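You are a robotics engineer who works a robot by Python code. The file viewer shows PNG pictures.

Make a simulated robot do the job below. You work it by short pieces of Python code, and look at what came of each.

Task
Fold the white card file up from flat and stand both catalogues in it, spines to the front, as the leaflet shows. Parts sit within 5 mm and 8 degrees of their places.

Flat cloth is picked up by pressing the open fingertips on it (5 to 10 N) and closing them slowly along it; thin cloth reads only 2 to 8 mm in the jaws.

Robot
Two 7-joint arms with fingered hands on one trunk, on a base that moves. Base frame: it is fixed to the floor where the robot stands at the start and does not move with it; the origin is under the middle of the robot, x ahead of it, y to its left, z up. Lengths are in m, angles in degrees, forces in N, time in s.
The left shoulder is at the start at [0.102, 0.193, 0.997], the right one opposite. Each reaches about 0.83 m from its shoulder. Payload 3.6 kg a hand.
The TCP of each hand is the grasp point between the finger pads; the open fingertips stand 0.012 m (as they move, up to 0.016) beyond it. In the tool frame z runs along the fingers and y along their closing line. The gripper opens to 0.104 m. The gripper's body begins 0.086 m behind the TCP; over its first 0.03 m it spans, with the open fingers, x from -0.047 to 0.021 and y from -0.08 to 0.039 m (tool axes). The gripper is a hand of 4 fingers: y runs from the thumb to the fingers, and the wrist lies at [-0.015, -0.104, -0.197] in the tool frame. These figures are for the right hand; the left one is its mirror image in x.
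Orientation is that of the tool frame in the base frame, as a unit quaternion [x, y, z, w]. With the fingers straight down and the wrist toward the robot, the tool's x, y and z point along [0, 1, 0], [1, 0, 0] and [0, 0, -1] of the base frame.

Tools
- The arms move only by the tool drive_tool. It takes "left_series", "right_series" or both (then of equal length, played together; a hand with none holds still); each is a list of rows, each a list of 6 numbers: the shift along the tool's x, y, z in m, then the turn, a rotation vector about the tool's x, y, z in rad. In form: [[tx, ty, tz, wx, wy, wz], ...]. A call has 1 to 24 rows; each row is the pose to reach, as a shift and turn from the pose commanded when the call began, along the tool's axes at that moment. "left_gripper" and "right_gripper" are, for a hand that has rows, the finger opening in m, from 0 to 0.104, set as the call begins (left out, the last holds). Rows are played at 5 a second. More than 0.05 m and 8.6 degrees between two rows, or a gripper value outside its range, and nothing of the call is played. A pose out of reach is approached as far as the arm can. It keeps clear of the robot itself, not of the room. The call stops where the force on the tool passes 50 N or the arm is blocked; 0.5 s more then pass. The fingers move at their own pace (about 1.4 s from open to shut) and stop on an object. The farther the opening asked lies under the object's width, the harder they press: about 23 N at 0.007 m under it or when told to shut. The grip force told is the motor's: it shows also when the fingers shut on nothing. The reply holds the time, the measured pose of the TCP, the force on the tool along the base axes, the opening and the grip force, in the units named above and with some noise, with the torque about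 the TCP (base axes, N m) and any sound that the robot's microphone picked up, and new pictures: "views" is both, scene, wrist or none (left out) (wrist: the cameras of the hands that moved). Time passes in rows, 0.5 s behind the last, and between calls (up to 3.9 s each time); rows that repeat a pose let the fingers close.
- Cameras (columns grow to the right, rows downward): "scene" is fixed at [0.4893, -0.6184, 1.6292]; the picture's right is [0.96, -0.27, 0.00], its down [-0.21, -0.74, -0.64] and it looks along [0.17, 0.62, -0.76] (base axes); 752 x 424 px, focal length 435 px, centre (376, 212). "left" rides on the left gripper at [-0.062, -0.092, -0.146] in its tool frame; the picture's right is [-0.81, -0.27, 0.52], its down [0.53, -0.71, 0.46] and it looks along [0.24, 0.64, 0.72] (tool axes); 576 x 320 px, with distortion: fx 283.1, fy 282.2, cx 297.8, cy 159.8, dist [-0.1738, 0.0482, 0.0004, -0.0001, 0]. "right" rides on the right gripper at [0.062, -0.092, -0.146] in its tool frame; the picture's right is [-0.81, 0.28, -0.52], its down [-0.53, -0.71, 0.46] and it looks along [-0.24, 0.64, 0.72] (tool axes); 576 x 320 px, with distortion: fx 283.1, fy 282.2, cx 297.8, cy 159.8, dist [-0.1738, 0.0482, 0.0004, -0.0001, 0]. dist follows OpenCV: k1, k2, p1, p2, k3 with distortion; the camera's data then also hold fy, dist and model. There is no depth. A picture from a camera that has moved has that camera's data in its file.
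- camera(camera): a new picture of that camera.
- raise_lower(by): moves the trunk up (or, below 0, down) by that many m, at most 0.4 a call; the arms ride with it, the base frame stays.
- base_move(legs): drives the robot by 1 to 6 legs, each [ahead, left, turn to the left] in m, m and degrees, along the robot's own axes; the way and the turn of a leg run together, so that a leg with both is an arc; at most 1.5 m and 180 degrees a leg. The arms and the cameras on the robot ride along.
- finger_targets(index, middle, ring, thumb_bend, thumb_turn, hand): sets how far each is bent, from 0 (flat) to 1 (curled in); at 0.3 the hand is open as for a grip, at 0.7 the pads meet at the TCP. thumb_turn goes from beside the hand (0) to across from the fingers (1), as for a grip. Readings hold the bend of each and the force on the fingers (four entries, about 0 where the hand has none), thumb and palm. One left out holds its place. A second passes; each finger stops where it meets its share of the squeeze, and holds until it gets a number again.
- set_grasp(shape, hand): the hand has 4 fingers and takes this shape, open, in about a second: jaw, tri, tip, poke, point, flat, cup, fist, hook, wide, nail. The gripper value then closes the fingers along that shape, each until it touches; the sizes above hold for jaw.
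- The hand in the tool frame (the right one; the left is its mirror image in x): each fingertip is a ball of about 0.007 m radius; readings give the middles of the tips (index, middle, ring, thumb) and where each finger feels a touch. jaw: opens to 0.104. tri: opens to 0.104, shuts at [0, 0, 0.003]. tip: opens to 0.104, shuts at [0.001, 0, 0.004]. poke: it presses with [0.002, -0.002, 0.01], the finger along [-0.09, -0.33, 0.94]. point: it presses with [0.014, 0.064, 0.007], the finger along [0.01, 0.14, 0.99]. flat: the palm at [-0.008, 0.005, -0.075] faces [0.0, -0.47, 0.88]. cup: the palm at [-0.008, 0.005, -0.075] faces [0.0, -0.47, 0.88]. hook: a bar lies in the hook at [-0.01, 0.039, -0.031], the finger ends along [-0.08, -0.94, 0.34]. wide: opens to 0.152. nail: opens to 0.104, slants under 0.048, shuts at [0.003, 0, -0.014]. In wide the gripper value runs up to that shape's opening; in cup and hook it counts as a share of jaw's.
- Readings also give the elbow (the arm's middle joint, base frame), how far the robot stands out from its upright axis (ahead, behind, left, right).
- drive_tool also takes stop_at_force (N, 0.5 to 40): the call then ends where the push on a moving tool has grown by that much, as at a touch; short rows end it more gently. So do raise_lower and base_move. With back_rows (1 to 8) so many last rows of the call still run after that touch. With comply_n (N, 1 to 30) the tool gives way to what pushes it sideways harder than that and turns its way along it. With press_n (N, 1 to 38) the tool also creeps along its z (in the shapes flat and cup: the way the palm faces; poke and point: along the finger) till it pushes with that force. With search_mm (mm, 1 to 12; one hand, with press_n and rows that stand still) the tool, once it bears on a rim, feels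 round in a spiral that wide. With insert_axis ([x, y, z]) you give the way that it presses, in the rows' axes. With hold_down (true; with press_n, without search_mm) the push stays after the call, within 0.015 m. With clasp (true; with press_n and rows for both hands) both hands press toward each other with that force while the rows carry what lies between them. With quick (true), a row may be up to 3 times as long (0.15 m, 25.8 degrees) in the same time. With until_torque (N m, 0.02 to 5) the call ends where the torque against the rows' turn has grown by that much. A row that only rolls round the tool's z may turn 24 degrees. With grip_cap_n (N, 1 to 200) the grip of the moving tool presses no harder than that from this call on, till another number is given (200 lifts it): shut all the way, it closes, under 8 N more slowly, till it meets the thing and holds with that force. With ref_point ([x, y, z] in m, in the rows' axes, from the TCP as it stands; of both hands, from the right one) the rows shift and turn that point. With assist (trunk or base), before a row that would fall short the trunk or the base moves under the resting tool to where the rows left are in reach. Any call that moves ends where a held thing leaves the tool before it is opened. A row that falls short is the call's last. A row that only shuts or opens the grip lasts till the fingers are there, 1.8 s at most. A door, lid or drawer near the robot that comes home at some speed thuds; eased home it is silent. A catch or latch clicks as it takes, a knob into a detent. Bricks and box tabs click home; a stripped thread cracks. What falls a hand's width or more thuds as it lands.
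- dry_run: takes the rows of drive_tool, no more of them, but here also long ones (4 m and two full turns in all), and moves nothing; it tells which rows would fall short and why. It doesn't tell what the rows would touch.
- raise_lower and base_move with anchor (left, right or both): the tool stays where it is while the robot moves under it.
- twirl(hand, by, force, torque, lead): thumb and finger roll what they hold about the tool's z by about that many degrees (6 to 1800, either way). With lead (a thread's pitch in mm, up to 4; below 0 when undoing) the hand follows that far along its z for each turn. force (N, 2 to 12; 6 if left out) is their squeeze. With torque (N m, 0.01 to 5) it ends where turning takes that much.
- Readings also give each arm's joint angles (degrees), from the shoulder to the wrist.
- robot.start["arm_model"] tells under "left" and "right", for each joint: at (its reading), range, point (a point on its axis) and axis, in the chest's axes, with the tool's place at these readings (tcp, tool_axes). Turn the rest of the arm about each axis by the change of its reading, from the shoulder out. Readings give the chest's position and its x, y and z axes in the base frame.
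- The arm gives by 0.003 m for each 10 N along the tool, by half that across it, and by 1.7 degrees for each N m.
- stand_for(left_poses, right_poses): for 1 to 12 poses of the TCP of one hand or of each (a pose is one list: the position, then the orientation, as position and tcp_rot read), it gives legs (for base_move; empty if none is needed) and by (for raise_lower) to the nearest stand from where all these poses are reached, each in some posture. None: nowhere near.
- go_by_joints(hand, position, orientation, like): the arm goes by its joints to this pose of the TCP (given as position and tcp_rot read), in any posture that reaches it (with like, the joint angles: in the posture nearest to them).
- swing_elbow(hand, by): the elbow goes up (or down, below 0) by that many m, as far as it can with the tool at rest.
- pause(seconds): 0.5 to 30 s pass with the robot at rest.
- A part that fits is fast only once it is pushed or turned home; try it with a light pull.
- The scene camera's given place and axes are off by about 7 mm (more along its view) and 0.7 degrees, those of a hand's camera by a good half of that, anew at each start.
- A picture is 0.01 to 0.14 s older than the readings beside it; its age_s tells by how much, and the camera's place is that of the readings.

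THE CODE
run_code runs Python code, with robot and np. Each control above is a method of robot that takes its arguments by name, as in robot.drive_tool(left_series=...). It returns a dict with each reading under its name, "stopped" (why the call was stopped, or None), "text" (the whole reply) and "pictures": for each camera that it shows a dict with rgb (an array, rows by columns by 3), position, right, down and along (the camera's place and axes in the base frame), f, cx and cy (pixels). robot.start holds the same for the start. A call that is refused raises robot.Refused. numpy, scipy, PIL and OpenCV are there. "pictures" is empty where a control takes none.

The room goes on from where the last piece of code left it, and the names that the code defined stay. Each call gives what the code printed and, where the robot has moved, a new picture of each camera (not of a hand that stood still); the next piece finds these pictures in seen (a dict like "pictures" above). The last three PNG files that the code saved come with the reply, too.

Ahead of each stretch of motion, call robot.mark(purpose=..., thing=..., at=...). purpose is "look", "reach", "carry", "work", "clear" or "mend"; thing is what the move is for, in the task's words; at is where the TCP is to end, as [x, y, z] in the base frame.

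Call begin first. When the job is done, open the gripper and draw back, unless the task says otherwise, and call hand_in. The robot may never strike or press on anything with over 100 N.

Request:
begin()

```text
The code runs in /workdir/runs/start0.
time_s: 0.0
left_position: [0.5396, 0.2181, 1.0648]
left_tcp_rot: [0.707, 0.707, -0.001, 0.0]
left_ft_force: [0.4, -0.9, 0.2]
left_ft_torque: [0.01, -0.03, 0.01]
left_finger_gap: 0.1036
left_gripper_force: 0.0
left_shape: jaw
left_bend: [0.3, 0.3, 0.3, 0.3, 0.97]
left_finger forces: [0.1, 0.0, 0.1, 0.1, 0.0, 0.1]
left_fingertips: [[-0.0058, 0.0583, 0.0031], [0.011, 0.0587, 0.0031], [0.0278, 0.0599, 0.0002], [-0.0006, -0.0591, 0.0017]]
left_joint angles: [134.3, 44.3, -44.5, 101.0, 71.3, -115.2, 43.8]
left_elbow: [0.3361, 0.3945, 1.0449]
right_position: [0.4338, -0.1527, 1.0076]
right_tcp_rot: [0.708, 0.706, 0.0, 0.0]
right_ft_force: [0.6, -0.4, 0.7]
right_ft_torque: [0.0, 0.0, -0.03]
right_finger_gap: 0.1035
right_gripper_force: 0.0
right_shape: jaw
right_bend: [0.3, 0.3, 0.3, 0.3, 0.97]
right_finger forces: [0.0, 0.0, 0.0, 0.0, 0.0, 0.1]
right_fingertips: [[0.0058, 0.0578, 0.0041], [-0.0111, 0.0597, 0.0036], [-0.0283, 0.0587, 0.0003], [0.0001, -0.0593, 0.0022]]
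right_joint angles: [136.7, 48.2, -50.3, 129.3, -93.9, 115.2, -106.2]
right_elbow: [0.3234, -0.4094, 1.0494]
trunk travel left (down, up): [-0.225, 0.311]
robot x, y, heading: [0.0015, -0.0009, 0.2]
stands out: [0.615, 0.294, 0.475, 0.485]
chest position: [0.0868, 0.0, 1.0093]
chest axes: [[0.7872, 0.0, -0.6166], [0.0, 1.0, 0.0], [0.6166, 0.0, 0.7872]]
at 0 s; pictures: scene, right, left
```

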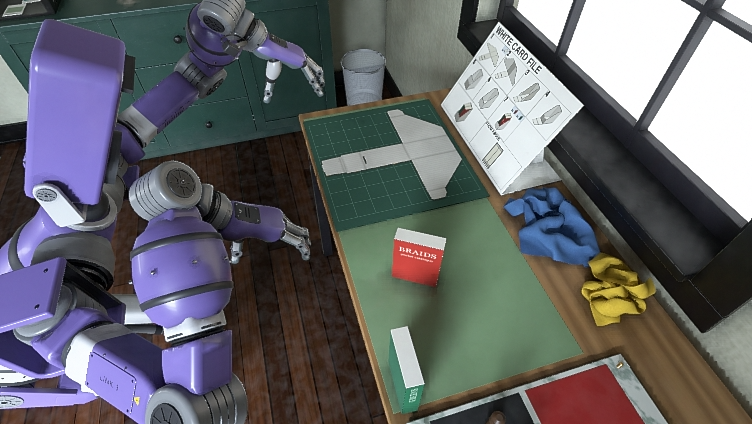

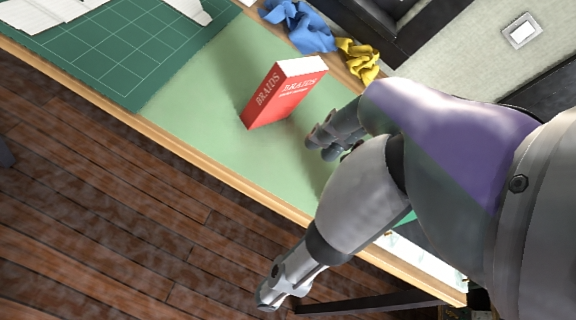

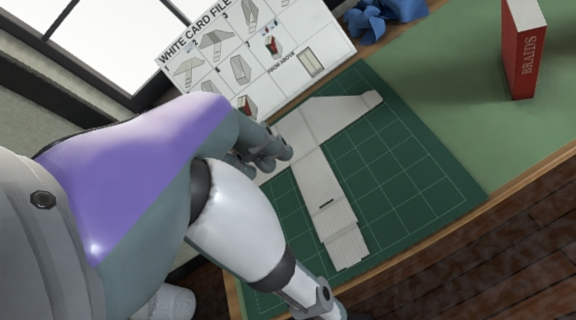

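```python
from PIL import Image
import cv2
print(robot.start.keys())
P=robot.start['pictures']
for k,v in P.items():
    print(k,{a:(b if a!='rgb' else b.shape) for a,b in v.items()})
def crop(img,box,s,name):
    im=Image.fromarray(img).crop(box)
    im=im.resize((int(im.width*s),int(im.height*s)),Image.LANCZOS); im.save(name)
crop(P['scene']['rgb'],(430,10,600,200),6,'a.png')
crop(P['scene']['rgb'],(295,85,495,235),6,'b.png')
crop(P['left']['rgb'],(145,0,375,130),5,'c.png')
print(robot.start['arm_model'])
```

```text
dict_keys(['stopped', 'text', 'time_s', 'left_position', 'left_tcp_rot', 'left_ft_force', 'left_ft_torque', 'left_finger_gap', 'left_gripper_force', 'left_shape', 'left_bend', 'left_finger forces', 'left_fingertips', 'left_joint angles', 'left_elbow', 'right_position', 'right_tcp_rot', 'right_ft_force', 'right_ft_torque', 'right_finger_gap', 'right_gripper_force', 'right_shape', 'right_bend', 'right_finger forces', 'right_fingertips', 'right_joint angles', 'right_elbow', 'trunk travel left (down, up)', 'robot x, y, heading', 'stands out', 'chest position', 'chest axes', 'pictures', 'arm_model'])
scene {'position': array([ 0.4893, -0.6184,  1.6292]), 'right': array([ 0.9626, -0.2708,  0.    ]), 'down': array([-0.2071, -0.7363, -0.6442]), 'along': array([ 0.1744,  0.6201, -0.7649]), 'f': 435.2, 'cx': 376.0, 'cy': 212.0, 'age_s': 0.08, 'rgb': (424, 752, 3)}
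right {'position': array([ 0.3425, -0.0893,  1.1544]), 'right': array([ 0.2733, -0.8109,  0.5175]), 'down': array([-0.7149, -0.5312, -0.4548]), 'along': array([ 0.6436, -0.2457, -0.7248]), 'f': 283.1, 'cx': 297.8, 'cy': 159.8, 'fy': 282.2, 'dist': array([-1.738e-01,  4.820e-02,  4.000e-04, -1.000e-04,  0.000e+00]), 'model': 'radial', 'age_s': 0.04, 'rgb': (320, 576, 3)}
left {'position': array([0.447 , 0.1562, 1.2101]), 'right': array([-0.2747, -0.8103, -0.5177]), 'down': array([-0.7134,  0.5328, -0.4551]), 'along': array([ 0.6446,  0.2443, -0.7245]), 'f': 283.1, 'cx': 297.8, 'cy': 159.8, 'fy': 282.2, 'dist': array([-1.738e-01,  4.820e-02,  4.000e-04, -1.000e-04,  0.000e+00]), 'model': 'radial', 'age_s': 0.04, 'rgb': (320, 576, 3)}
{'left': {'at': [134.31, 44.34, -44.52, 101.02, 71.32, -115.17, 43.75], 'range': [[-66.0, 170.0], [-23.0, 147.0], [-147.0, 147.0], [2.0, 144.0], [-164.0, 164.0], [-115.0, 115.0], [-172.0, 172.0]], 'point': [[0.02, 0.1246, 0.0], [0.02, 0.1926, 0.0], [0.0679, 0.258, 0.0468], [0.1754, 0.396, 0.1807], [0.1668, 0.3556, 0.2681], [0.1194, 0.233, 0.4133], [0.1725, 0.233, 0.3991]], 'axis': [[0.0, -1.0, 0.0], [-0.6986, 0.0, 0.7155], [-0.5117, -0.6989, -0.4996], [0.8464, -0.5099, -0.1536], [0.2425, 0.6258, -0.7413], [-0.1781, -0.7224, -0.6681], [-0.9663, 0.0, 0.2576]], 'slides': [False, False, False, False, False, False, False], 'tcp': [0.3232, 0.218, 0.3224], 'tool_axes': [[-0.0001, 1.0, -0.0001], [0.7872, 0.0002, 0.6167], [0.6167, -0.0001, -0.7872]]}, 'right': {'at': [136.7, 48.19, -50.31, 129.33, -93.88, 115.16, -106.18], 'range': [[-66.0, 170.0], [-23.0, 147.0], [-147.0, 147.0], [2.0, 144.0], [-164.0, 164.0], [-115.0, 115.0], [-172.0, 172.0]], 'point': [[0.02, -0.1246, 0.0], [0.02, -0.1926, 0.0], [0.0628, -0.2624, 0.0454], [0.1606, -0.4102, 0.1763],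 [0.1378, -0.3374, 0.2357], [0.0702, -0.1672, 0.3051], [0.1233, -0.1672, 0.2909]], 'axis': [[0.0, -1.0, 0.0], [0.7278, 0.0, -0.6858], [0.4572, -0.7453, 0.4852], [-0.8865, -0.4258, 0.1813], [-0.3451, 0.8692, 0.3541], [-0.2476, 0.2796, -0.9276], [0.9661, -0.0005, -0.2581]], 'slides': [False, False, False, False, False, False, False], 'tcp': [0.274, -0.1523, 0.2141], 'tool_axes': [[0.0007, 1.0, 0.0008], [0.7875, -0.001, 0.6163], [0.6163, 0.0002, -0.7875]]}}
at 0 s; pictures: a.png, b.png, c.png
```

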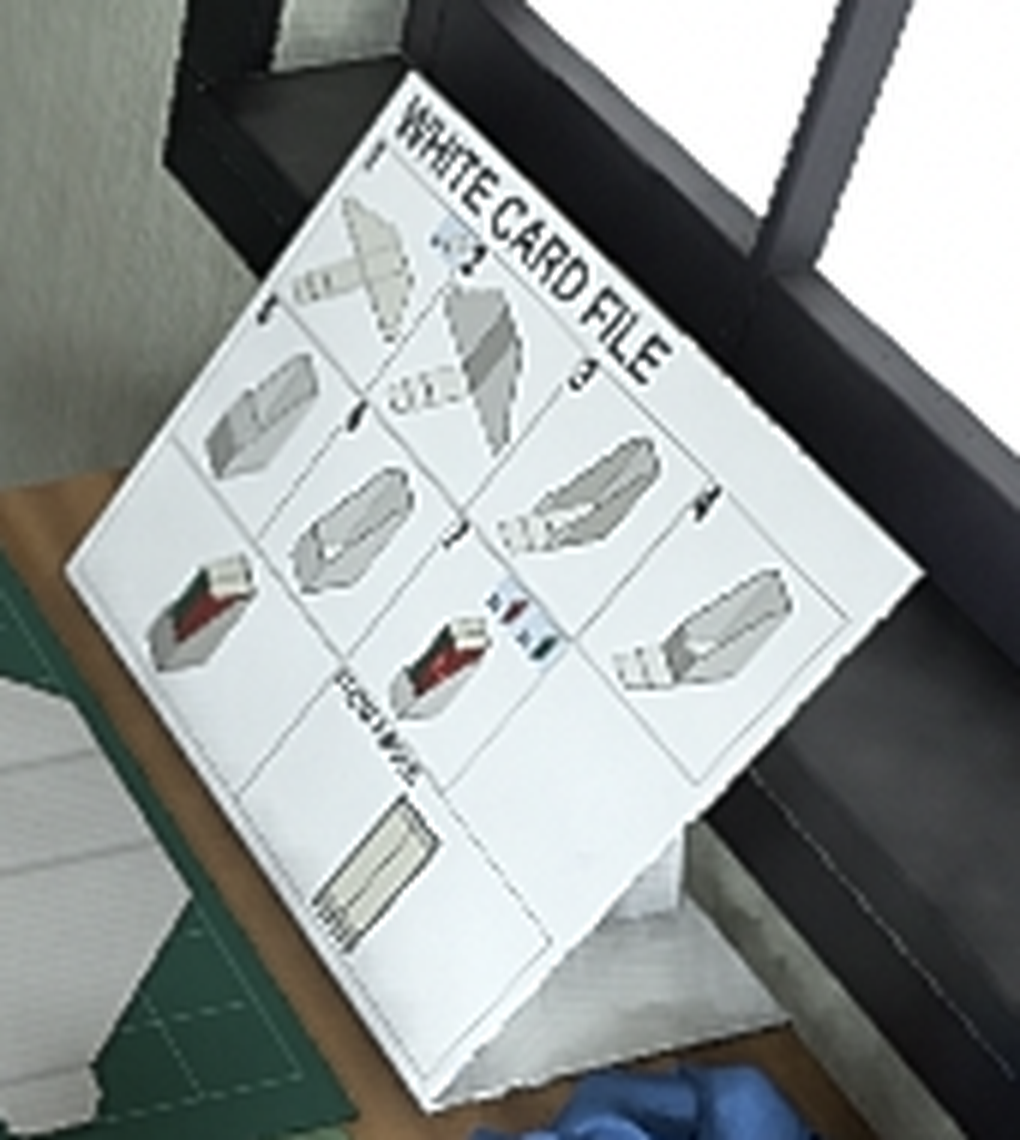

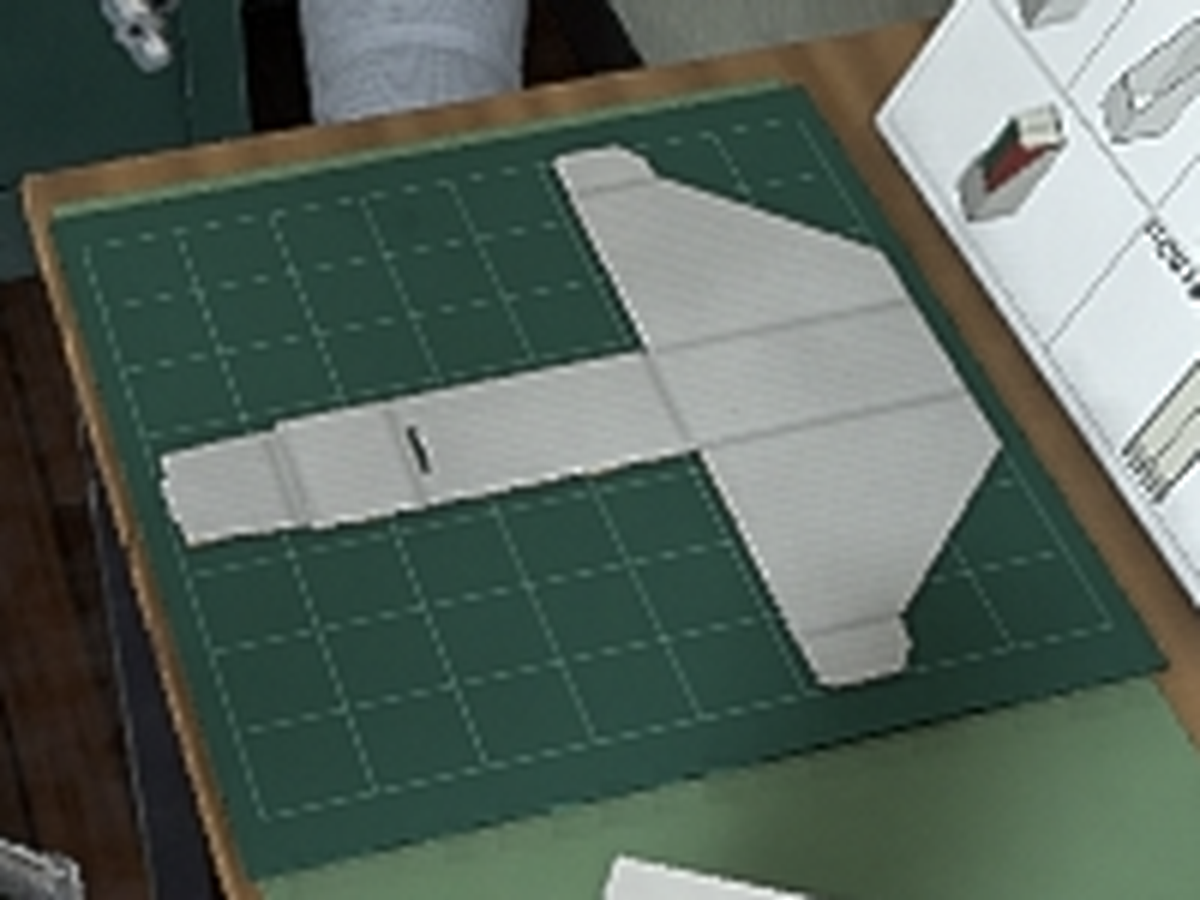

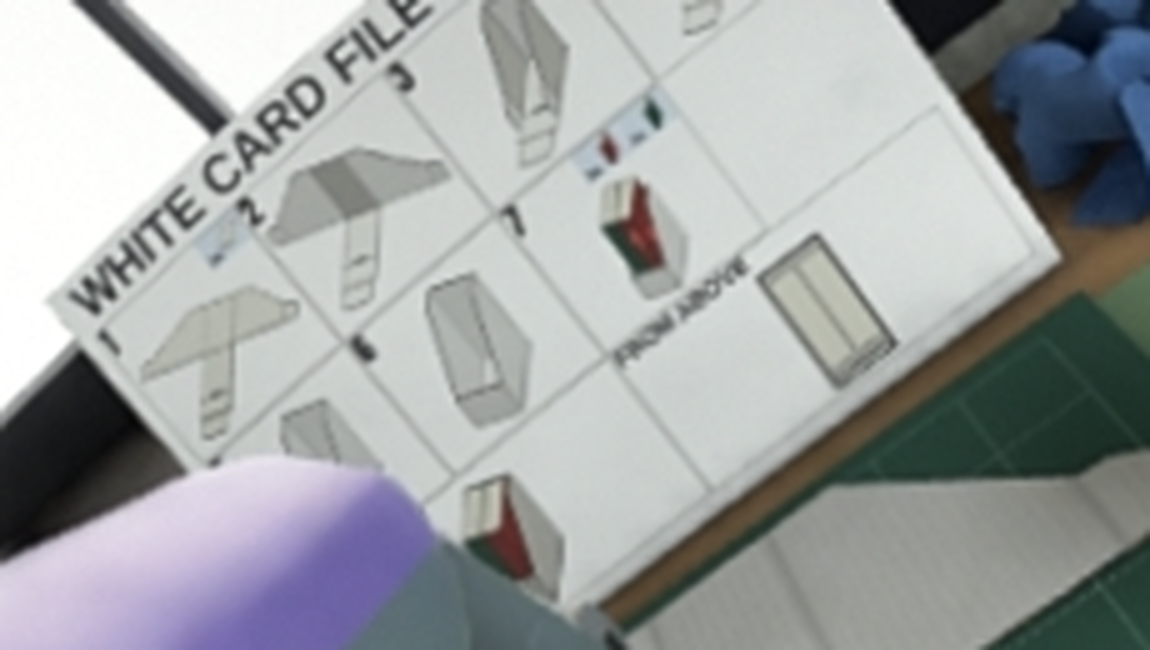

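```python
def avg(cam,n=8):
    ims=[]
    for i in range(n):
        r=robot.camera(camera=cam); p=r['pictures'][cam]; ims.append(p['rgb'].astype(np.float32))
    p=dict(p); p['rgb']=np.clip(np.mean(ims,0),0,255).astype(np.uint8); p['raw']=np.mean(ims,0); return p
S0=avg('scene',10); L0=avg('left',10); R0=avg('right',10)
def ray(p,uv):
    uv=np.array(uv,float).reshape(-1,2)
    if 'dist' in p:
        K=np.array([[p['f'],0,p['cx']],[0,p['fy'],p['cy']],[0,0,1]])
        n=cv2.undistortPointsIter(uv.reshape(-1,1,2),K,np.array(p['dist']),None,None,(3,100,1e-9)).reshape(-1,2)
    else:
        n=(uv-[p['cx'],p['cy']])/p['f']
    d=n[:,:1]*p['right']+n[:,1:]*p['down']+p['along']
    return d/np.linalg.norm(d,axis=1,keepdims=True)
def proj(p,X):
    X=np.array(X,float).reshape(-1,3)-p['position']
    x=X@p['right']/(X@p['along']); y=X@p['down']/(X@p['along'])
    if 'dist' in p:
        k1,k2,p1,p2,k3=p['dist']; r2=x*x+y*y; f=1+k1*r2+k2*r2*r2
        xd=x*f+2*p1*x*y+p2*(r2+2*x*x); yd=y*f+p1*(r2+2*y*y)+2*p2*x*y
        return np.c_[xd*p['f']+p['cx'],yd*p['fy']+p['cy']]
    return np.c_[x*p['f']+p['cx'],y*p['f']+p['cy']]
def onz(p,uv,z):
    d=ray(p,uv); t=(z-p['position'][2])/d[:,2]; return p['position']+d*t[:,None]
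def tri(obs):
    A=np.zeros((3,3));b=np.zeros(3)
    for p,uv in obs:
        d=ray(p,uv)[0];M=np.eye(3)-np.outer(d,d);A+=M;b+=M@p['position']
    X=np.linalg.solve(A,b)
    return X,[np.round(proj(p,X)[0]-uv,1) for p,uv in obs]
src=np.float32([[430+412/6,10+70/6],[430+925/6,10+572/6],[430+428/6,10+1112/6],[430+66/6,10+570/6]])-0.5
dst=np.float32([[0,0],[1400,0],[1400,1100],[0,1100]])
H=cv2.getPerspectiveTransform(src,dst)
Image.fromarray(cv2.warpPerspective(S0['rgb'],H,(1400,1100),flags=cv2.INTER_CUBIC)).save('a.png')
crop(L0['rgb'],(250,70,410,290),5,'b.png')
crop(R0['rgb'],(0,0,340,150),4,'c.png')
```

```text
at 0 s; pictures: a.png, b.png, c.png
```

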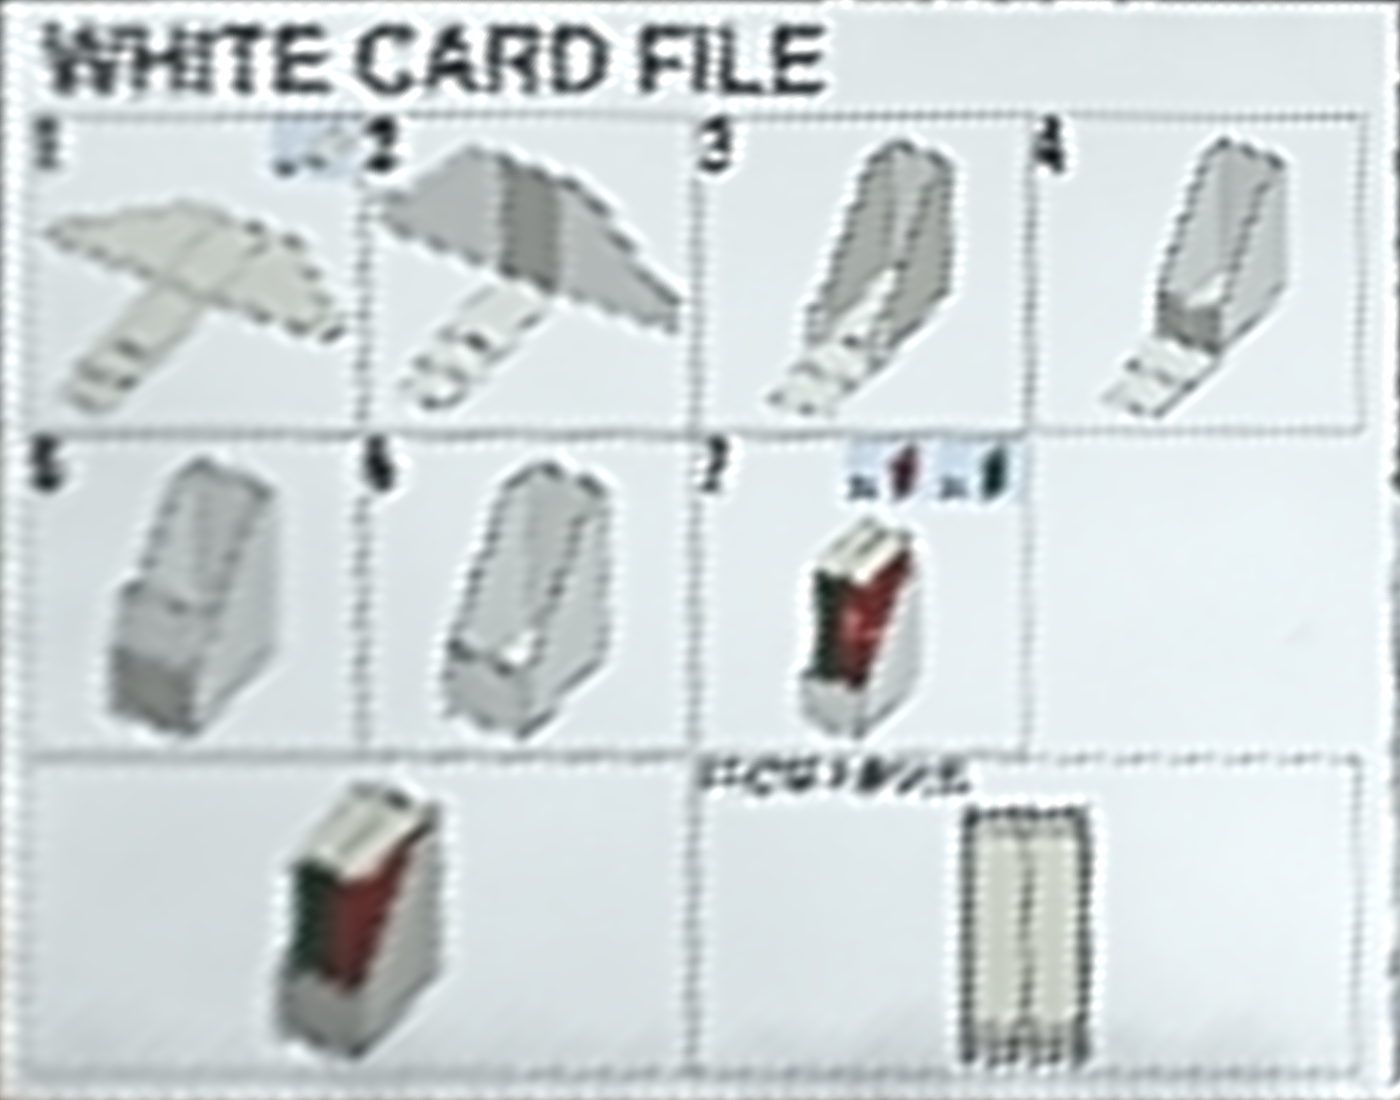

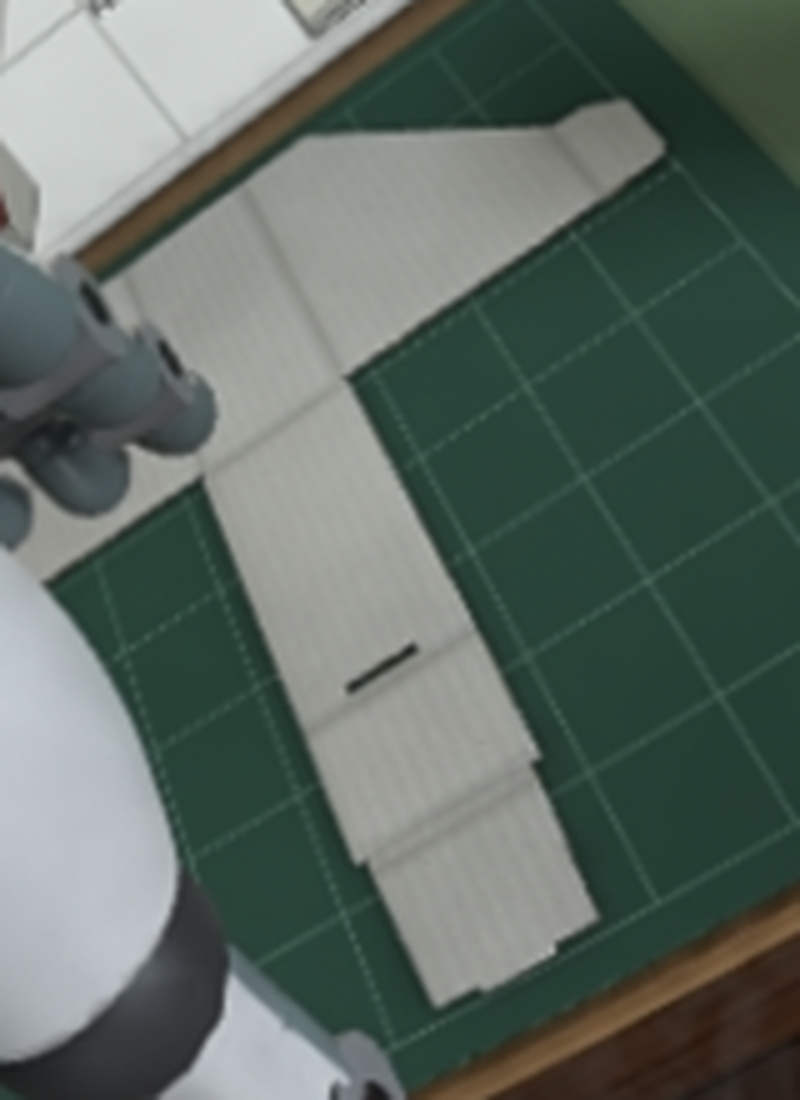

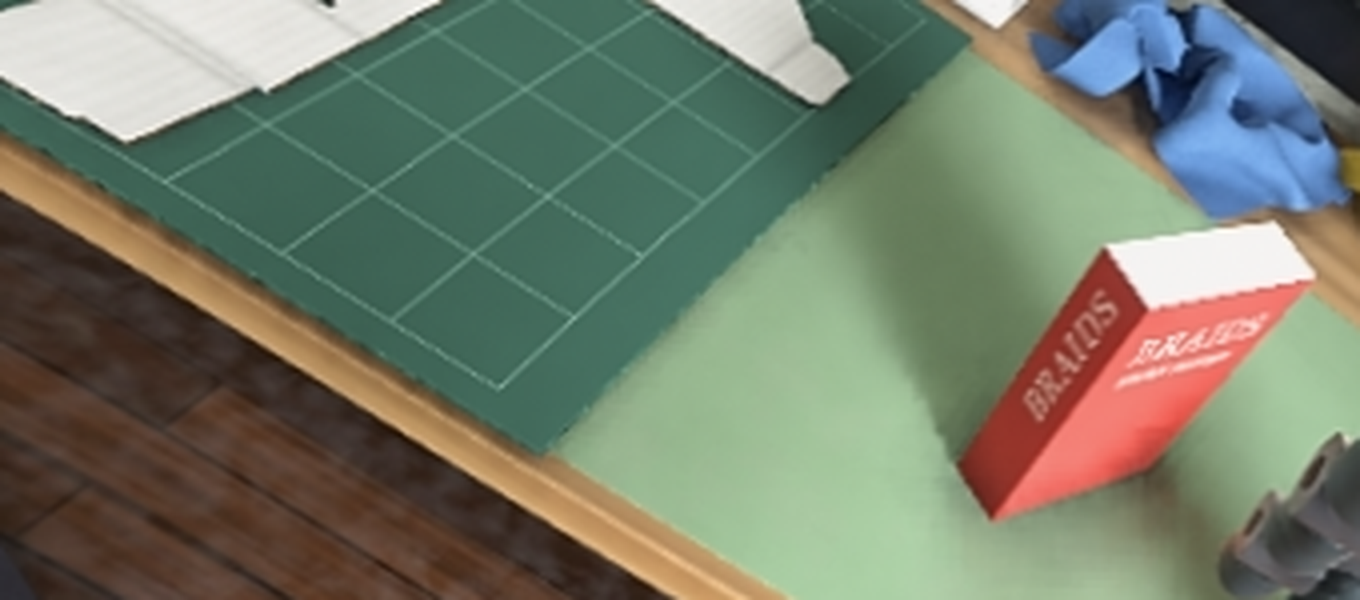

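```python
def s_(X,Y): return np.array([295+X/6,85+Y/6])
def l_(X,Y): return np.array([250+X/5,70+Y/5])
def r_(X,Y): return np.array([X/4,Y/4])
pts={
'earR_low':[(S0,s_(820,688)),(L0,l_(668,150)),(R0,r_(818,106))],
'earR_hi':[(S0,s_(908,668)),(L0,l_(627,97)),(R0,r_(852,80))],
'innerR':[(S0,s_(190,546)),(L0,l_(600,917)),(R0,r_(127,143))],
'frontR':[(S0,s_(312,528)),(L0,l_(541,760)),(R0,r_(267,94))],
'innerL':[(S0,s_(162,457)),(L0,l_(438,1008))],
'hingeR':[(S0,s_(698,450)),(L0,l_(346,378))],
'hingeL':[(S0,s_(646,351)),(L0,l_(203,478))],
'topR':[(S0,s_(1002,443)),(L0,l_(305,136))],
'matFR':[(S0,s_(250,880)),(R0,r_(545,455))],
'matBR':[(S0,s_(1168,666)),(R0,r_(972,42))],
'gridFR':[(S0,s_(267,817)),(R0,r_(500,387))],
}
for k,o in pts.items():
    X,e=tri(o); print(k,np.round(X,4),e)
    if len(o)==3:
        X,e=tri(o[1:]); print('   LR',np.round(X,4),e)
```

```text
earR_low [0.8434 0.0828 0.773 ] [array([ 1.4, -2. ]), array([ 2.3, -1.2]), array([-2.5,  1.6])]
   LR [0.8529 0.0849 0.7685] [array([-0.2, -1.9]), array([-1.7,  0.9])]
earR_hi [0.8837 0.0829 0.7718] [array([ 0.9, -1.5]), array([ 1.4, -1.1]), array([-1.8,  1.3])]
   LR [0.89   0.0844 0.7693] [array([-0.2, -1.6]), array([-1.4,  0.8])]
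innerR [0.5919 0.245  0.7708] [array([ 0.8, -1.4]), array([ 1.1, -2.7]), array([-4. ,  2.6])]
   LR [0.593  0.2458 0.7729] [array([-0.1, -3.3]), array([-4.2,  0.8])]
frontR [0.6491 0.2402 0.7705] [array([ 0.9, -1.1]), array([ 1.4, -2.6]), array([-4.1,  1.7])]
   LR [0.6522 0.2422 0.7689] [array([-0.1, -3.3]), array([-3.6,  1. ])]
innerL [0.5893 0.313  0.7611] [array([ 0.1, -0.1]), array([0.2, 0.2])]
hingeR [0.8413 0.2487 0.7631] [array([ 0.5, -0.9]), array([1.3, 0.8])]
hingeL [0.8398 0.3259 0.7615] [array([ 0.5, -0.9]), array([1.2, 0.7])]
topR [0.9847 0.2135 0.7651] [array([ 0.7, -1.4]), array([1.7, 1. ])]
matFR [0.575  0.0407 0.7783] [array([ 0.5, -1.4]), array([0.5, 2.5])]
matBR [0.9924 0.052  0.7728] [array([ 0.1, -1.3]), array([0.3, 1.5])]
gridFR [0.5888 0.0707 0.7794] [array([ 0.4, -1.4]), array([0.6, 2.5])]
at 0 s; pictures: none, as the robot has not moved
```

```python
def ortho(p,z,xr=(0.55,1.03),yr=(0.02,0.54),res=0.0005,key='rgb'):
    # picture: up = +x, left = +y
    xs=np.arange(xr[1],xr[0],-res); ys=np.arange(yr[1],yr[0],-res)
    Y,X=np.meshgrid(ys,xs); W=np.stack([X,Y,np.full_like(X,z)],-1).reshape(-1,3)
    uv=(proj(p,W)-0.5).reshape(X.shape+(2,)).astype(np.float32)
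    return cv2.remap(p[key],uv[...,0],uv[...,1],cv2.INTER_CUBIC)
for n,p in zip('abc',(S0,L0,R0)):
    Image.fromarray(ortho(p,0.765)).save(n+'.png')
```

```text
at 0 s; pictures: a.png, b.png, c.png
```

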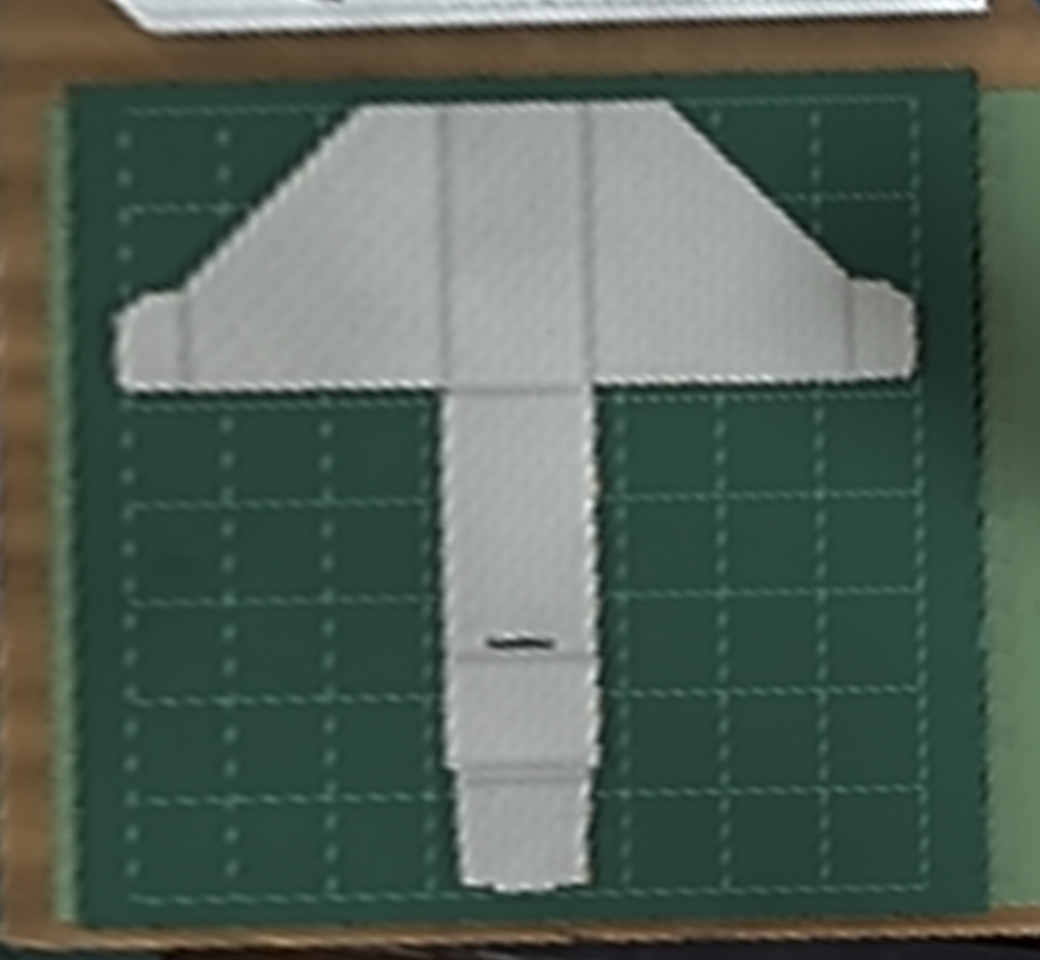

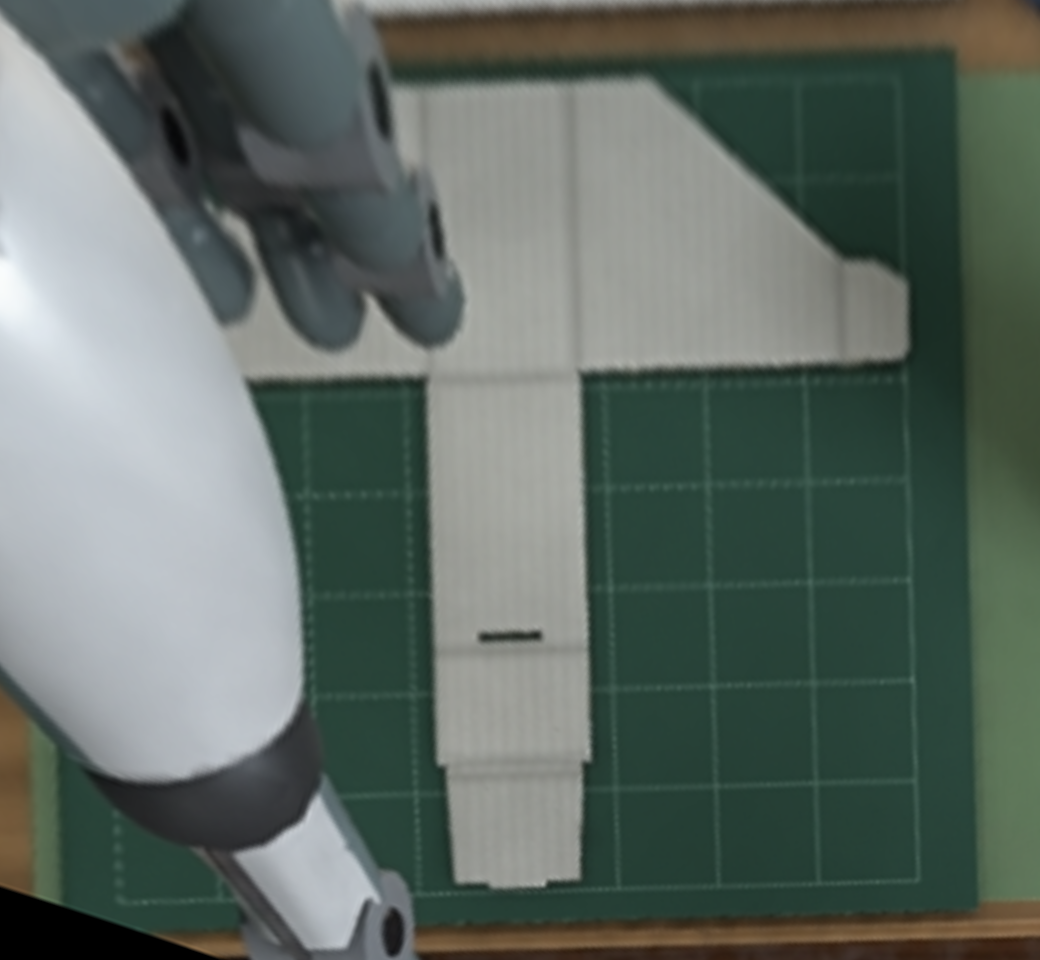

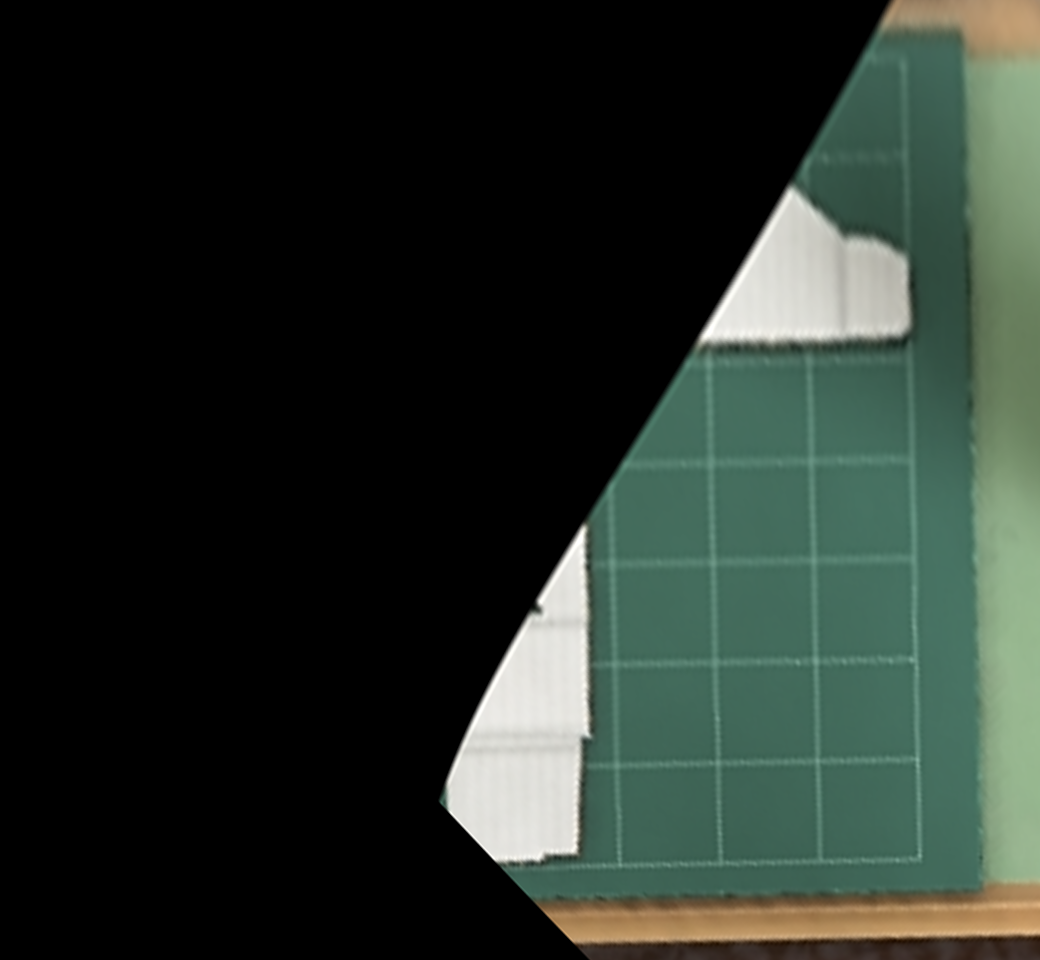

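```python
from scipy.optimize import least_squares
from scipy.spatial.transform import Rotation as Rot
from scipy.ndimage import map_coordinates, gaussian_filter
def opx(X,Y,z=0.765): return np.array([1.03-Y*0.0005,0.54-X*0.0005,z])
# grid index (i along +x, j along +y) from the front right corner
man={'S':[((0,0),(925,886)),((0,8),(133,899)),((8,0),(913,96)),((8,8),(124,110)),((4,0),(919,491)),((4,8),(128,506)),((2,2),(724,692)),((2,6),(329,699))],
'L':[((0,0),(919,879)),((0,8),(119,902)),((8,0),(898,77)),((4,0),(909,480)),((2,2),(714,686)),((4,6),(307,496)),((0,3),(618,887))],
'R':[((0,0),(921,858)),((8,0),(905,59)),((4,0),(913,458)),((2,2),(716,662)),((0,3),(620,865)),((4,2),(711,463))]}
C0={'S':S0,'L':L0,'R':R0}
def corr(p,c):
    q=dict(p); A=np.c_[p['right'],p['down'],p['along']]
    U,_,Vt=np.linalg.svd(A); A=U@Vt
    B=A@Rot.from_rotvec(c[3:]).as_matrix()
    q['position']=p['position']+A@c[:3]; q['right'],q['down'],q['along']=B.T; return q
def gridpt(g,ij):
    ij=np.array(ij,float).reshape(-1,2)*0.05; c,s=np.cos(g[3]),np.sin(g[3])
    return np.c_[g[0]+c*ij[:,0]-s*ij[:,1],g[1]+s*ij[:,0]+c*ij[:,1],np.full(len(ij),g[2])]
obs={k:(np.array([m[0] for m in v]),proj(C0[k],[opx(*m[1]) for m in v])) for k,v in man.items()}
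sig={'S':np.array([.004,.004,.007,.007,.007,.007]),'L':np.array([.0025,.0025,.004,.005,.005,.005]),'R':np.array([.0025,.0025,.004,.005,.005,.005])}
def res(x):
    g=x[:4];out=[]
    for n,k in enumerate('SLR'):
        c=x[4+6*n:10+6*n]
        out+= [((proj(corr(C0[k],c),gridpt(g,obs[k][0]))-obs[k][1])/0.4).ravel(),c/sig[k]]
    return np.concatenate(out)
sol=least_squares(res,np.r_[0.59,0.08,0.765,0.02,np.zeros(18)])
G=sol.x[:4]; CC={k:sol.x[4+6*n:10+6*n] for n,k in enumerate('SLR')}
print(G,sol.cost); print({k:np.round(v,4) for k,v in CC.items()})
print(np.sqrt(np.diag(np.linalg.inv(sol.jac.T@sol.jac)))[:4])
def ridge_obs(p,g,w=2.5):
    img=p['rgb'].astype(float); gr=gaussian_filter(img.mean(2),0.6); out=[]
    for ax in (0,1):
        for k in range(9):
            for t in np.arange(0.15,8,0.1):
                if abs(t-round(t))<0.14: continue
                ij=np.array([k,t] if ax==0 else [t,k]); d=np.array([0,.05] if ax==0 else [.05,0])
                W=gridpt(g,[ij,ij+d])
                if ((W-p['position'])@p['along']).min()<0.03: continue
                Xc=(W[0]-p['position']); 
                if np.hypot(Xc@p['right'],Xc@p['down'])/(Xc@p['along'])>1.5: continue
                a,b=proj(p,W); tg=(b-a)/np.linalg.norm(b-a); nn=np.array([-tg[1],tg[0]])
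                if not(6<a[0]<img.shape[1]-6 and 6<a[1]<img.shape[0]-6): continue
                s=np.arange(-w-1.5,w+1.51,0.25); U=a[None]+s[:,None]*nn-0.5
                col=np.stack([map_coordinates(img[...,c],[U[:,1],U[:,0]],order=1) for c in range(3)],1)
                if (col[:,1]-col[:,0]).min()<12 or (col[:,1]-col[:,2]).min()<3 or col[:,0].max()>135: continue
                pr=np.mean([map_coordinates(gr,[U[:,1]+e*tg[1],U[:,0]+e*tg[0]],order=3) for e in(-1,0,1)],0)
                m=np.argmax(pr)
                if m<6 or m>len(s)-7 or pr[m]-max(pr[0],pr[-1])<5: continue
                ww=np.clip(pr-(pr[m]+max(pr[0],pr[-1]))/2,0,None); off=(ww*s).sum()/ww.sum()
                out.append(np.r_[ij,a+off*nn,nn])
    return np.array(out)
for it in range(2):
    RO={k:ridge_obs(corr(C0[k],CC[k]),G) for k in 'SLR'}
    def res2(x):
        g=x[:4];out=[]
        for n,k in enumerate('SLR'):
            c=x[4+6*n:10+6*n];o=RO[k]
            out+= [((proj(corr(C0[k],c),gridpt(g,o[:,:2]))-o[:,2:4])*o[:,4:]).sum(1)/0.5,c/sig[k]]
        return np.concatenate(out)
    sol=least_squares(res2,sol.x); G=sol.x[:4]; CC={k:sol.x[4+6*n:10+6*n] for n,k in enumerate('SLR')}
    print({k:len(v) for k,v in RO.items()},G,np.std(sol.fun)*.5); print({k:np.round(v,4) for k,v in CC.items()})
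Cc={k:corr(C0[k],CC[k]) for k in 'SLR'}
mp={id(S0):Cc['S'],id(L0):Cc['L'],id(R0):Cc['R']}
for k,o in pts.items():
    X,e=tri([(mp[id(p)],uv) for p,uv in o]); print(k,np.round(X,4),round((X[2]-G[2])*1000,1),e)
```

```text
[0.59392757 0.08108525 0.76539087 0.02266215] 7.797902495963568
{'S': array([ 0.0034, -0.0014, -0.0067,  0.0032,  0.0025, -0.0066]), 'L': array([-0.0007, -0.0021,  0.0031,  0.0027, -0.0005,  0.0037]), 'R': array([-0.0024,  0.0029, -0.004 , -0.    , -0.0012, -0.0026])}
[0.00226522 0.00214013 0.00256726 0.00325827]
{'S': 473, 'L': 391, 'R': 279} [0.59236211 0.08130393 0.76432804 0.02209029] 0.09883953839155497
{'S': array([ 0.0045, -0.0013, -0.0073,  0.0024,  0.0006, -0.0067]), 'L': array([-0.0011, -0.0027,  0.0031, -0.0004,  0.0024,  0.0052]), 'R': array([-0.0031,  0.0037, -0.0047, -0.0014, -0.0006, -0.0037])}
{'S': 476, 'L': 394, 'R': 277} [0.59233611 0.08134446 0.76431305 0.02207031] 0.09575550071848651
{'S': array([ 0.0045, -0.0013, -0.0073,  0.0024,  0.0006, -0.0067]), 'L': array([-0.0011, -0.0027,  0.0031, -0.0006,  0.0023,  0.0053]), 'R': array([-0.0031,  0.0037, -0.0047, -0.0015, -0.0006, -0.0038])}
earR_low [0.8481 0.0859 0.7688] 4.5 [array([ 0.3, -0.2]), array([0.5, 0. ]), array([-0.3, -0.1])]
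earR_hi [0.8887 0.086  0.7677] 3.4 [array([-0.3,  0.4]), array([-0.4, -0. ]), array([ 0.2, -0.2])]
innerR [0.5937 0.2499 0.7659] 1.6 [array([-0.1, -0.1]), array([-0.2,  0. ]), array([0.4, 0.3])]
frontR [0.6515 0.245  0.7659] 1.6 [array([-0. ,  0.3]), array([-0. , -0.2]), array([-0.5, -0.5])]
innerL [0.5921 0.3117 0.7664] 2.0 [array([-0.2,  0.1]), array([-0.3, -0.3])]
hingeR [0.8444 0.2487 0.7665] 2.2 [array([-0. ,  0.1]), array([-0.1, -0. ])]
hingeL [0.8423 0.3251 0.766 ] 1.7 [array([-0. ,  0.1]), array([-0.1, -0. ])]
topR [0.9885 0.2138 0.7679] 3.6 [array([ 0. , -0.1]), array([0.1, 0. ])]
matFR [0.5798 0.0505 0.763 ] -1.3 [array([-0. ,  0.1]), array([-0. , -0.2])]
matBR [1.0068 0.0619 0.7615] -2.9 [array([-0. ,  0.2]), array([-0. , -0.3])]
gridFR [0.5941 0.0821 0.7634] -0.9 [array([ 0., -0.]), array([0., 0.])]
at 0 s; pictures: none, as the robot has not moved
```

```python
im=ortho(Cc['L'],G[2]+0.002,xr=(0.57,1.02),yr=(0.06,0.40),res=0.0004)
Image.fromarray(im).save('a.png')
crop(S0['rgb'],(370,215,470,424),6,'b.png')
crop(L0['rgb'],(476,0,576,120),8,'c.png')
```

```text
at 0 s; pictures: a.png, b.png, c.png
```

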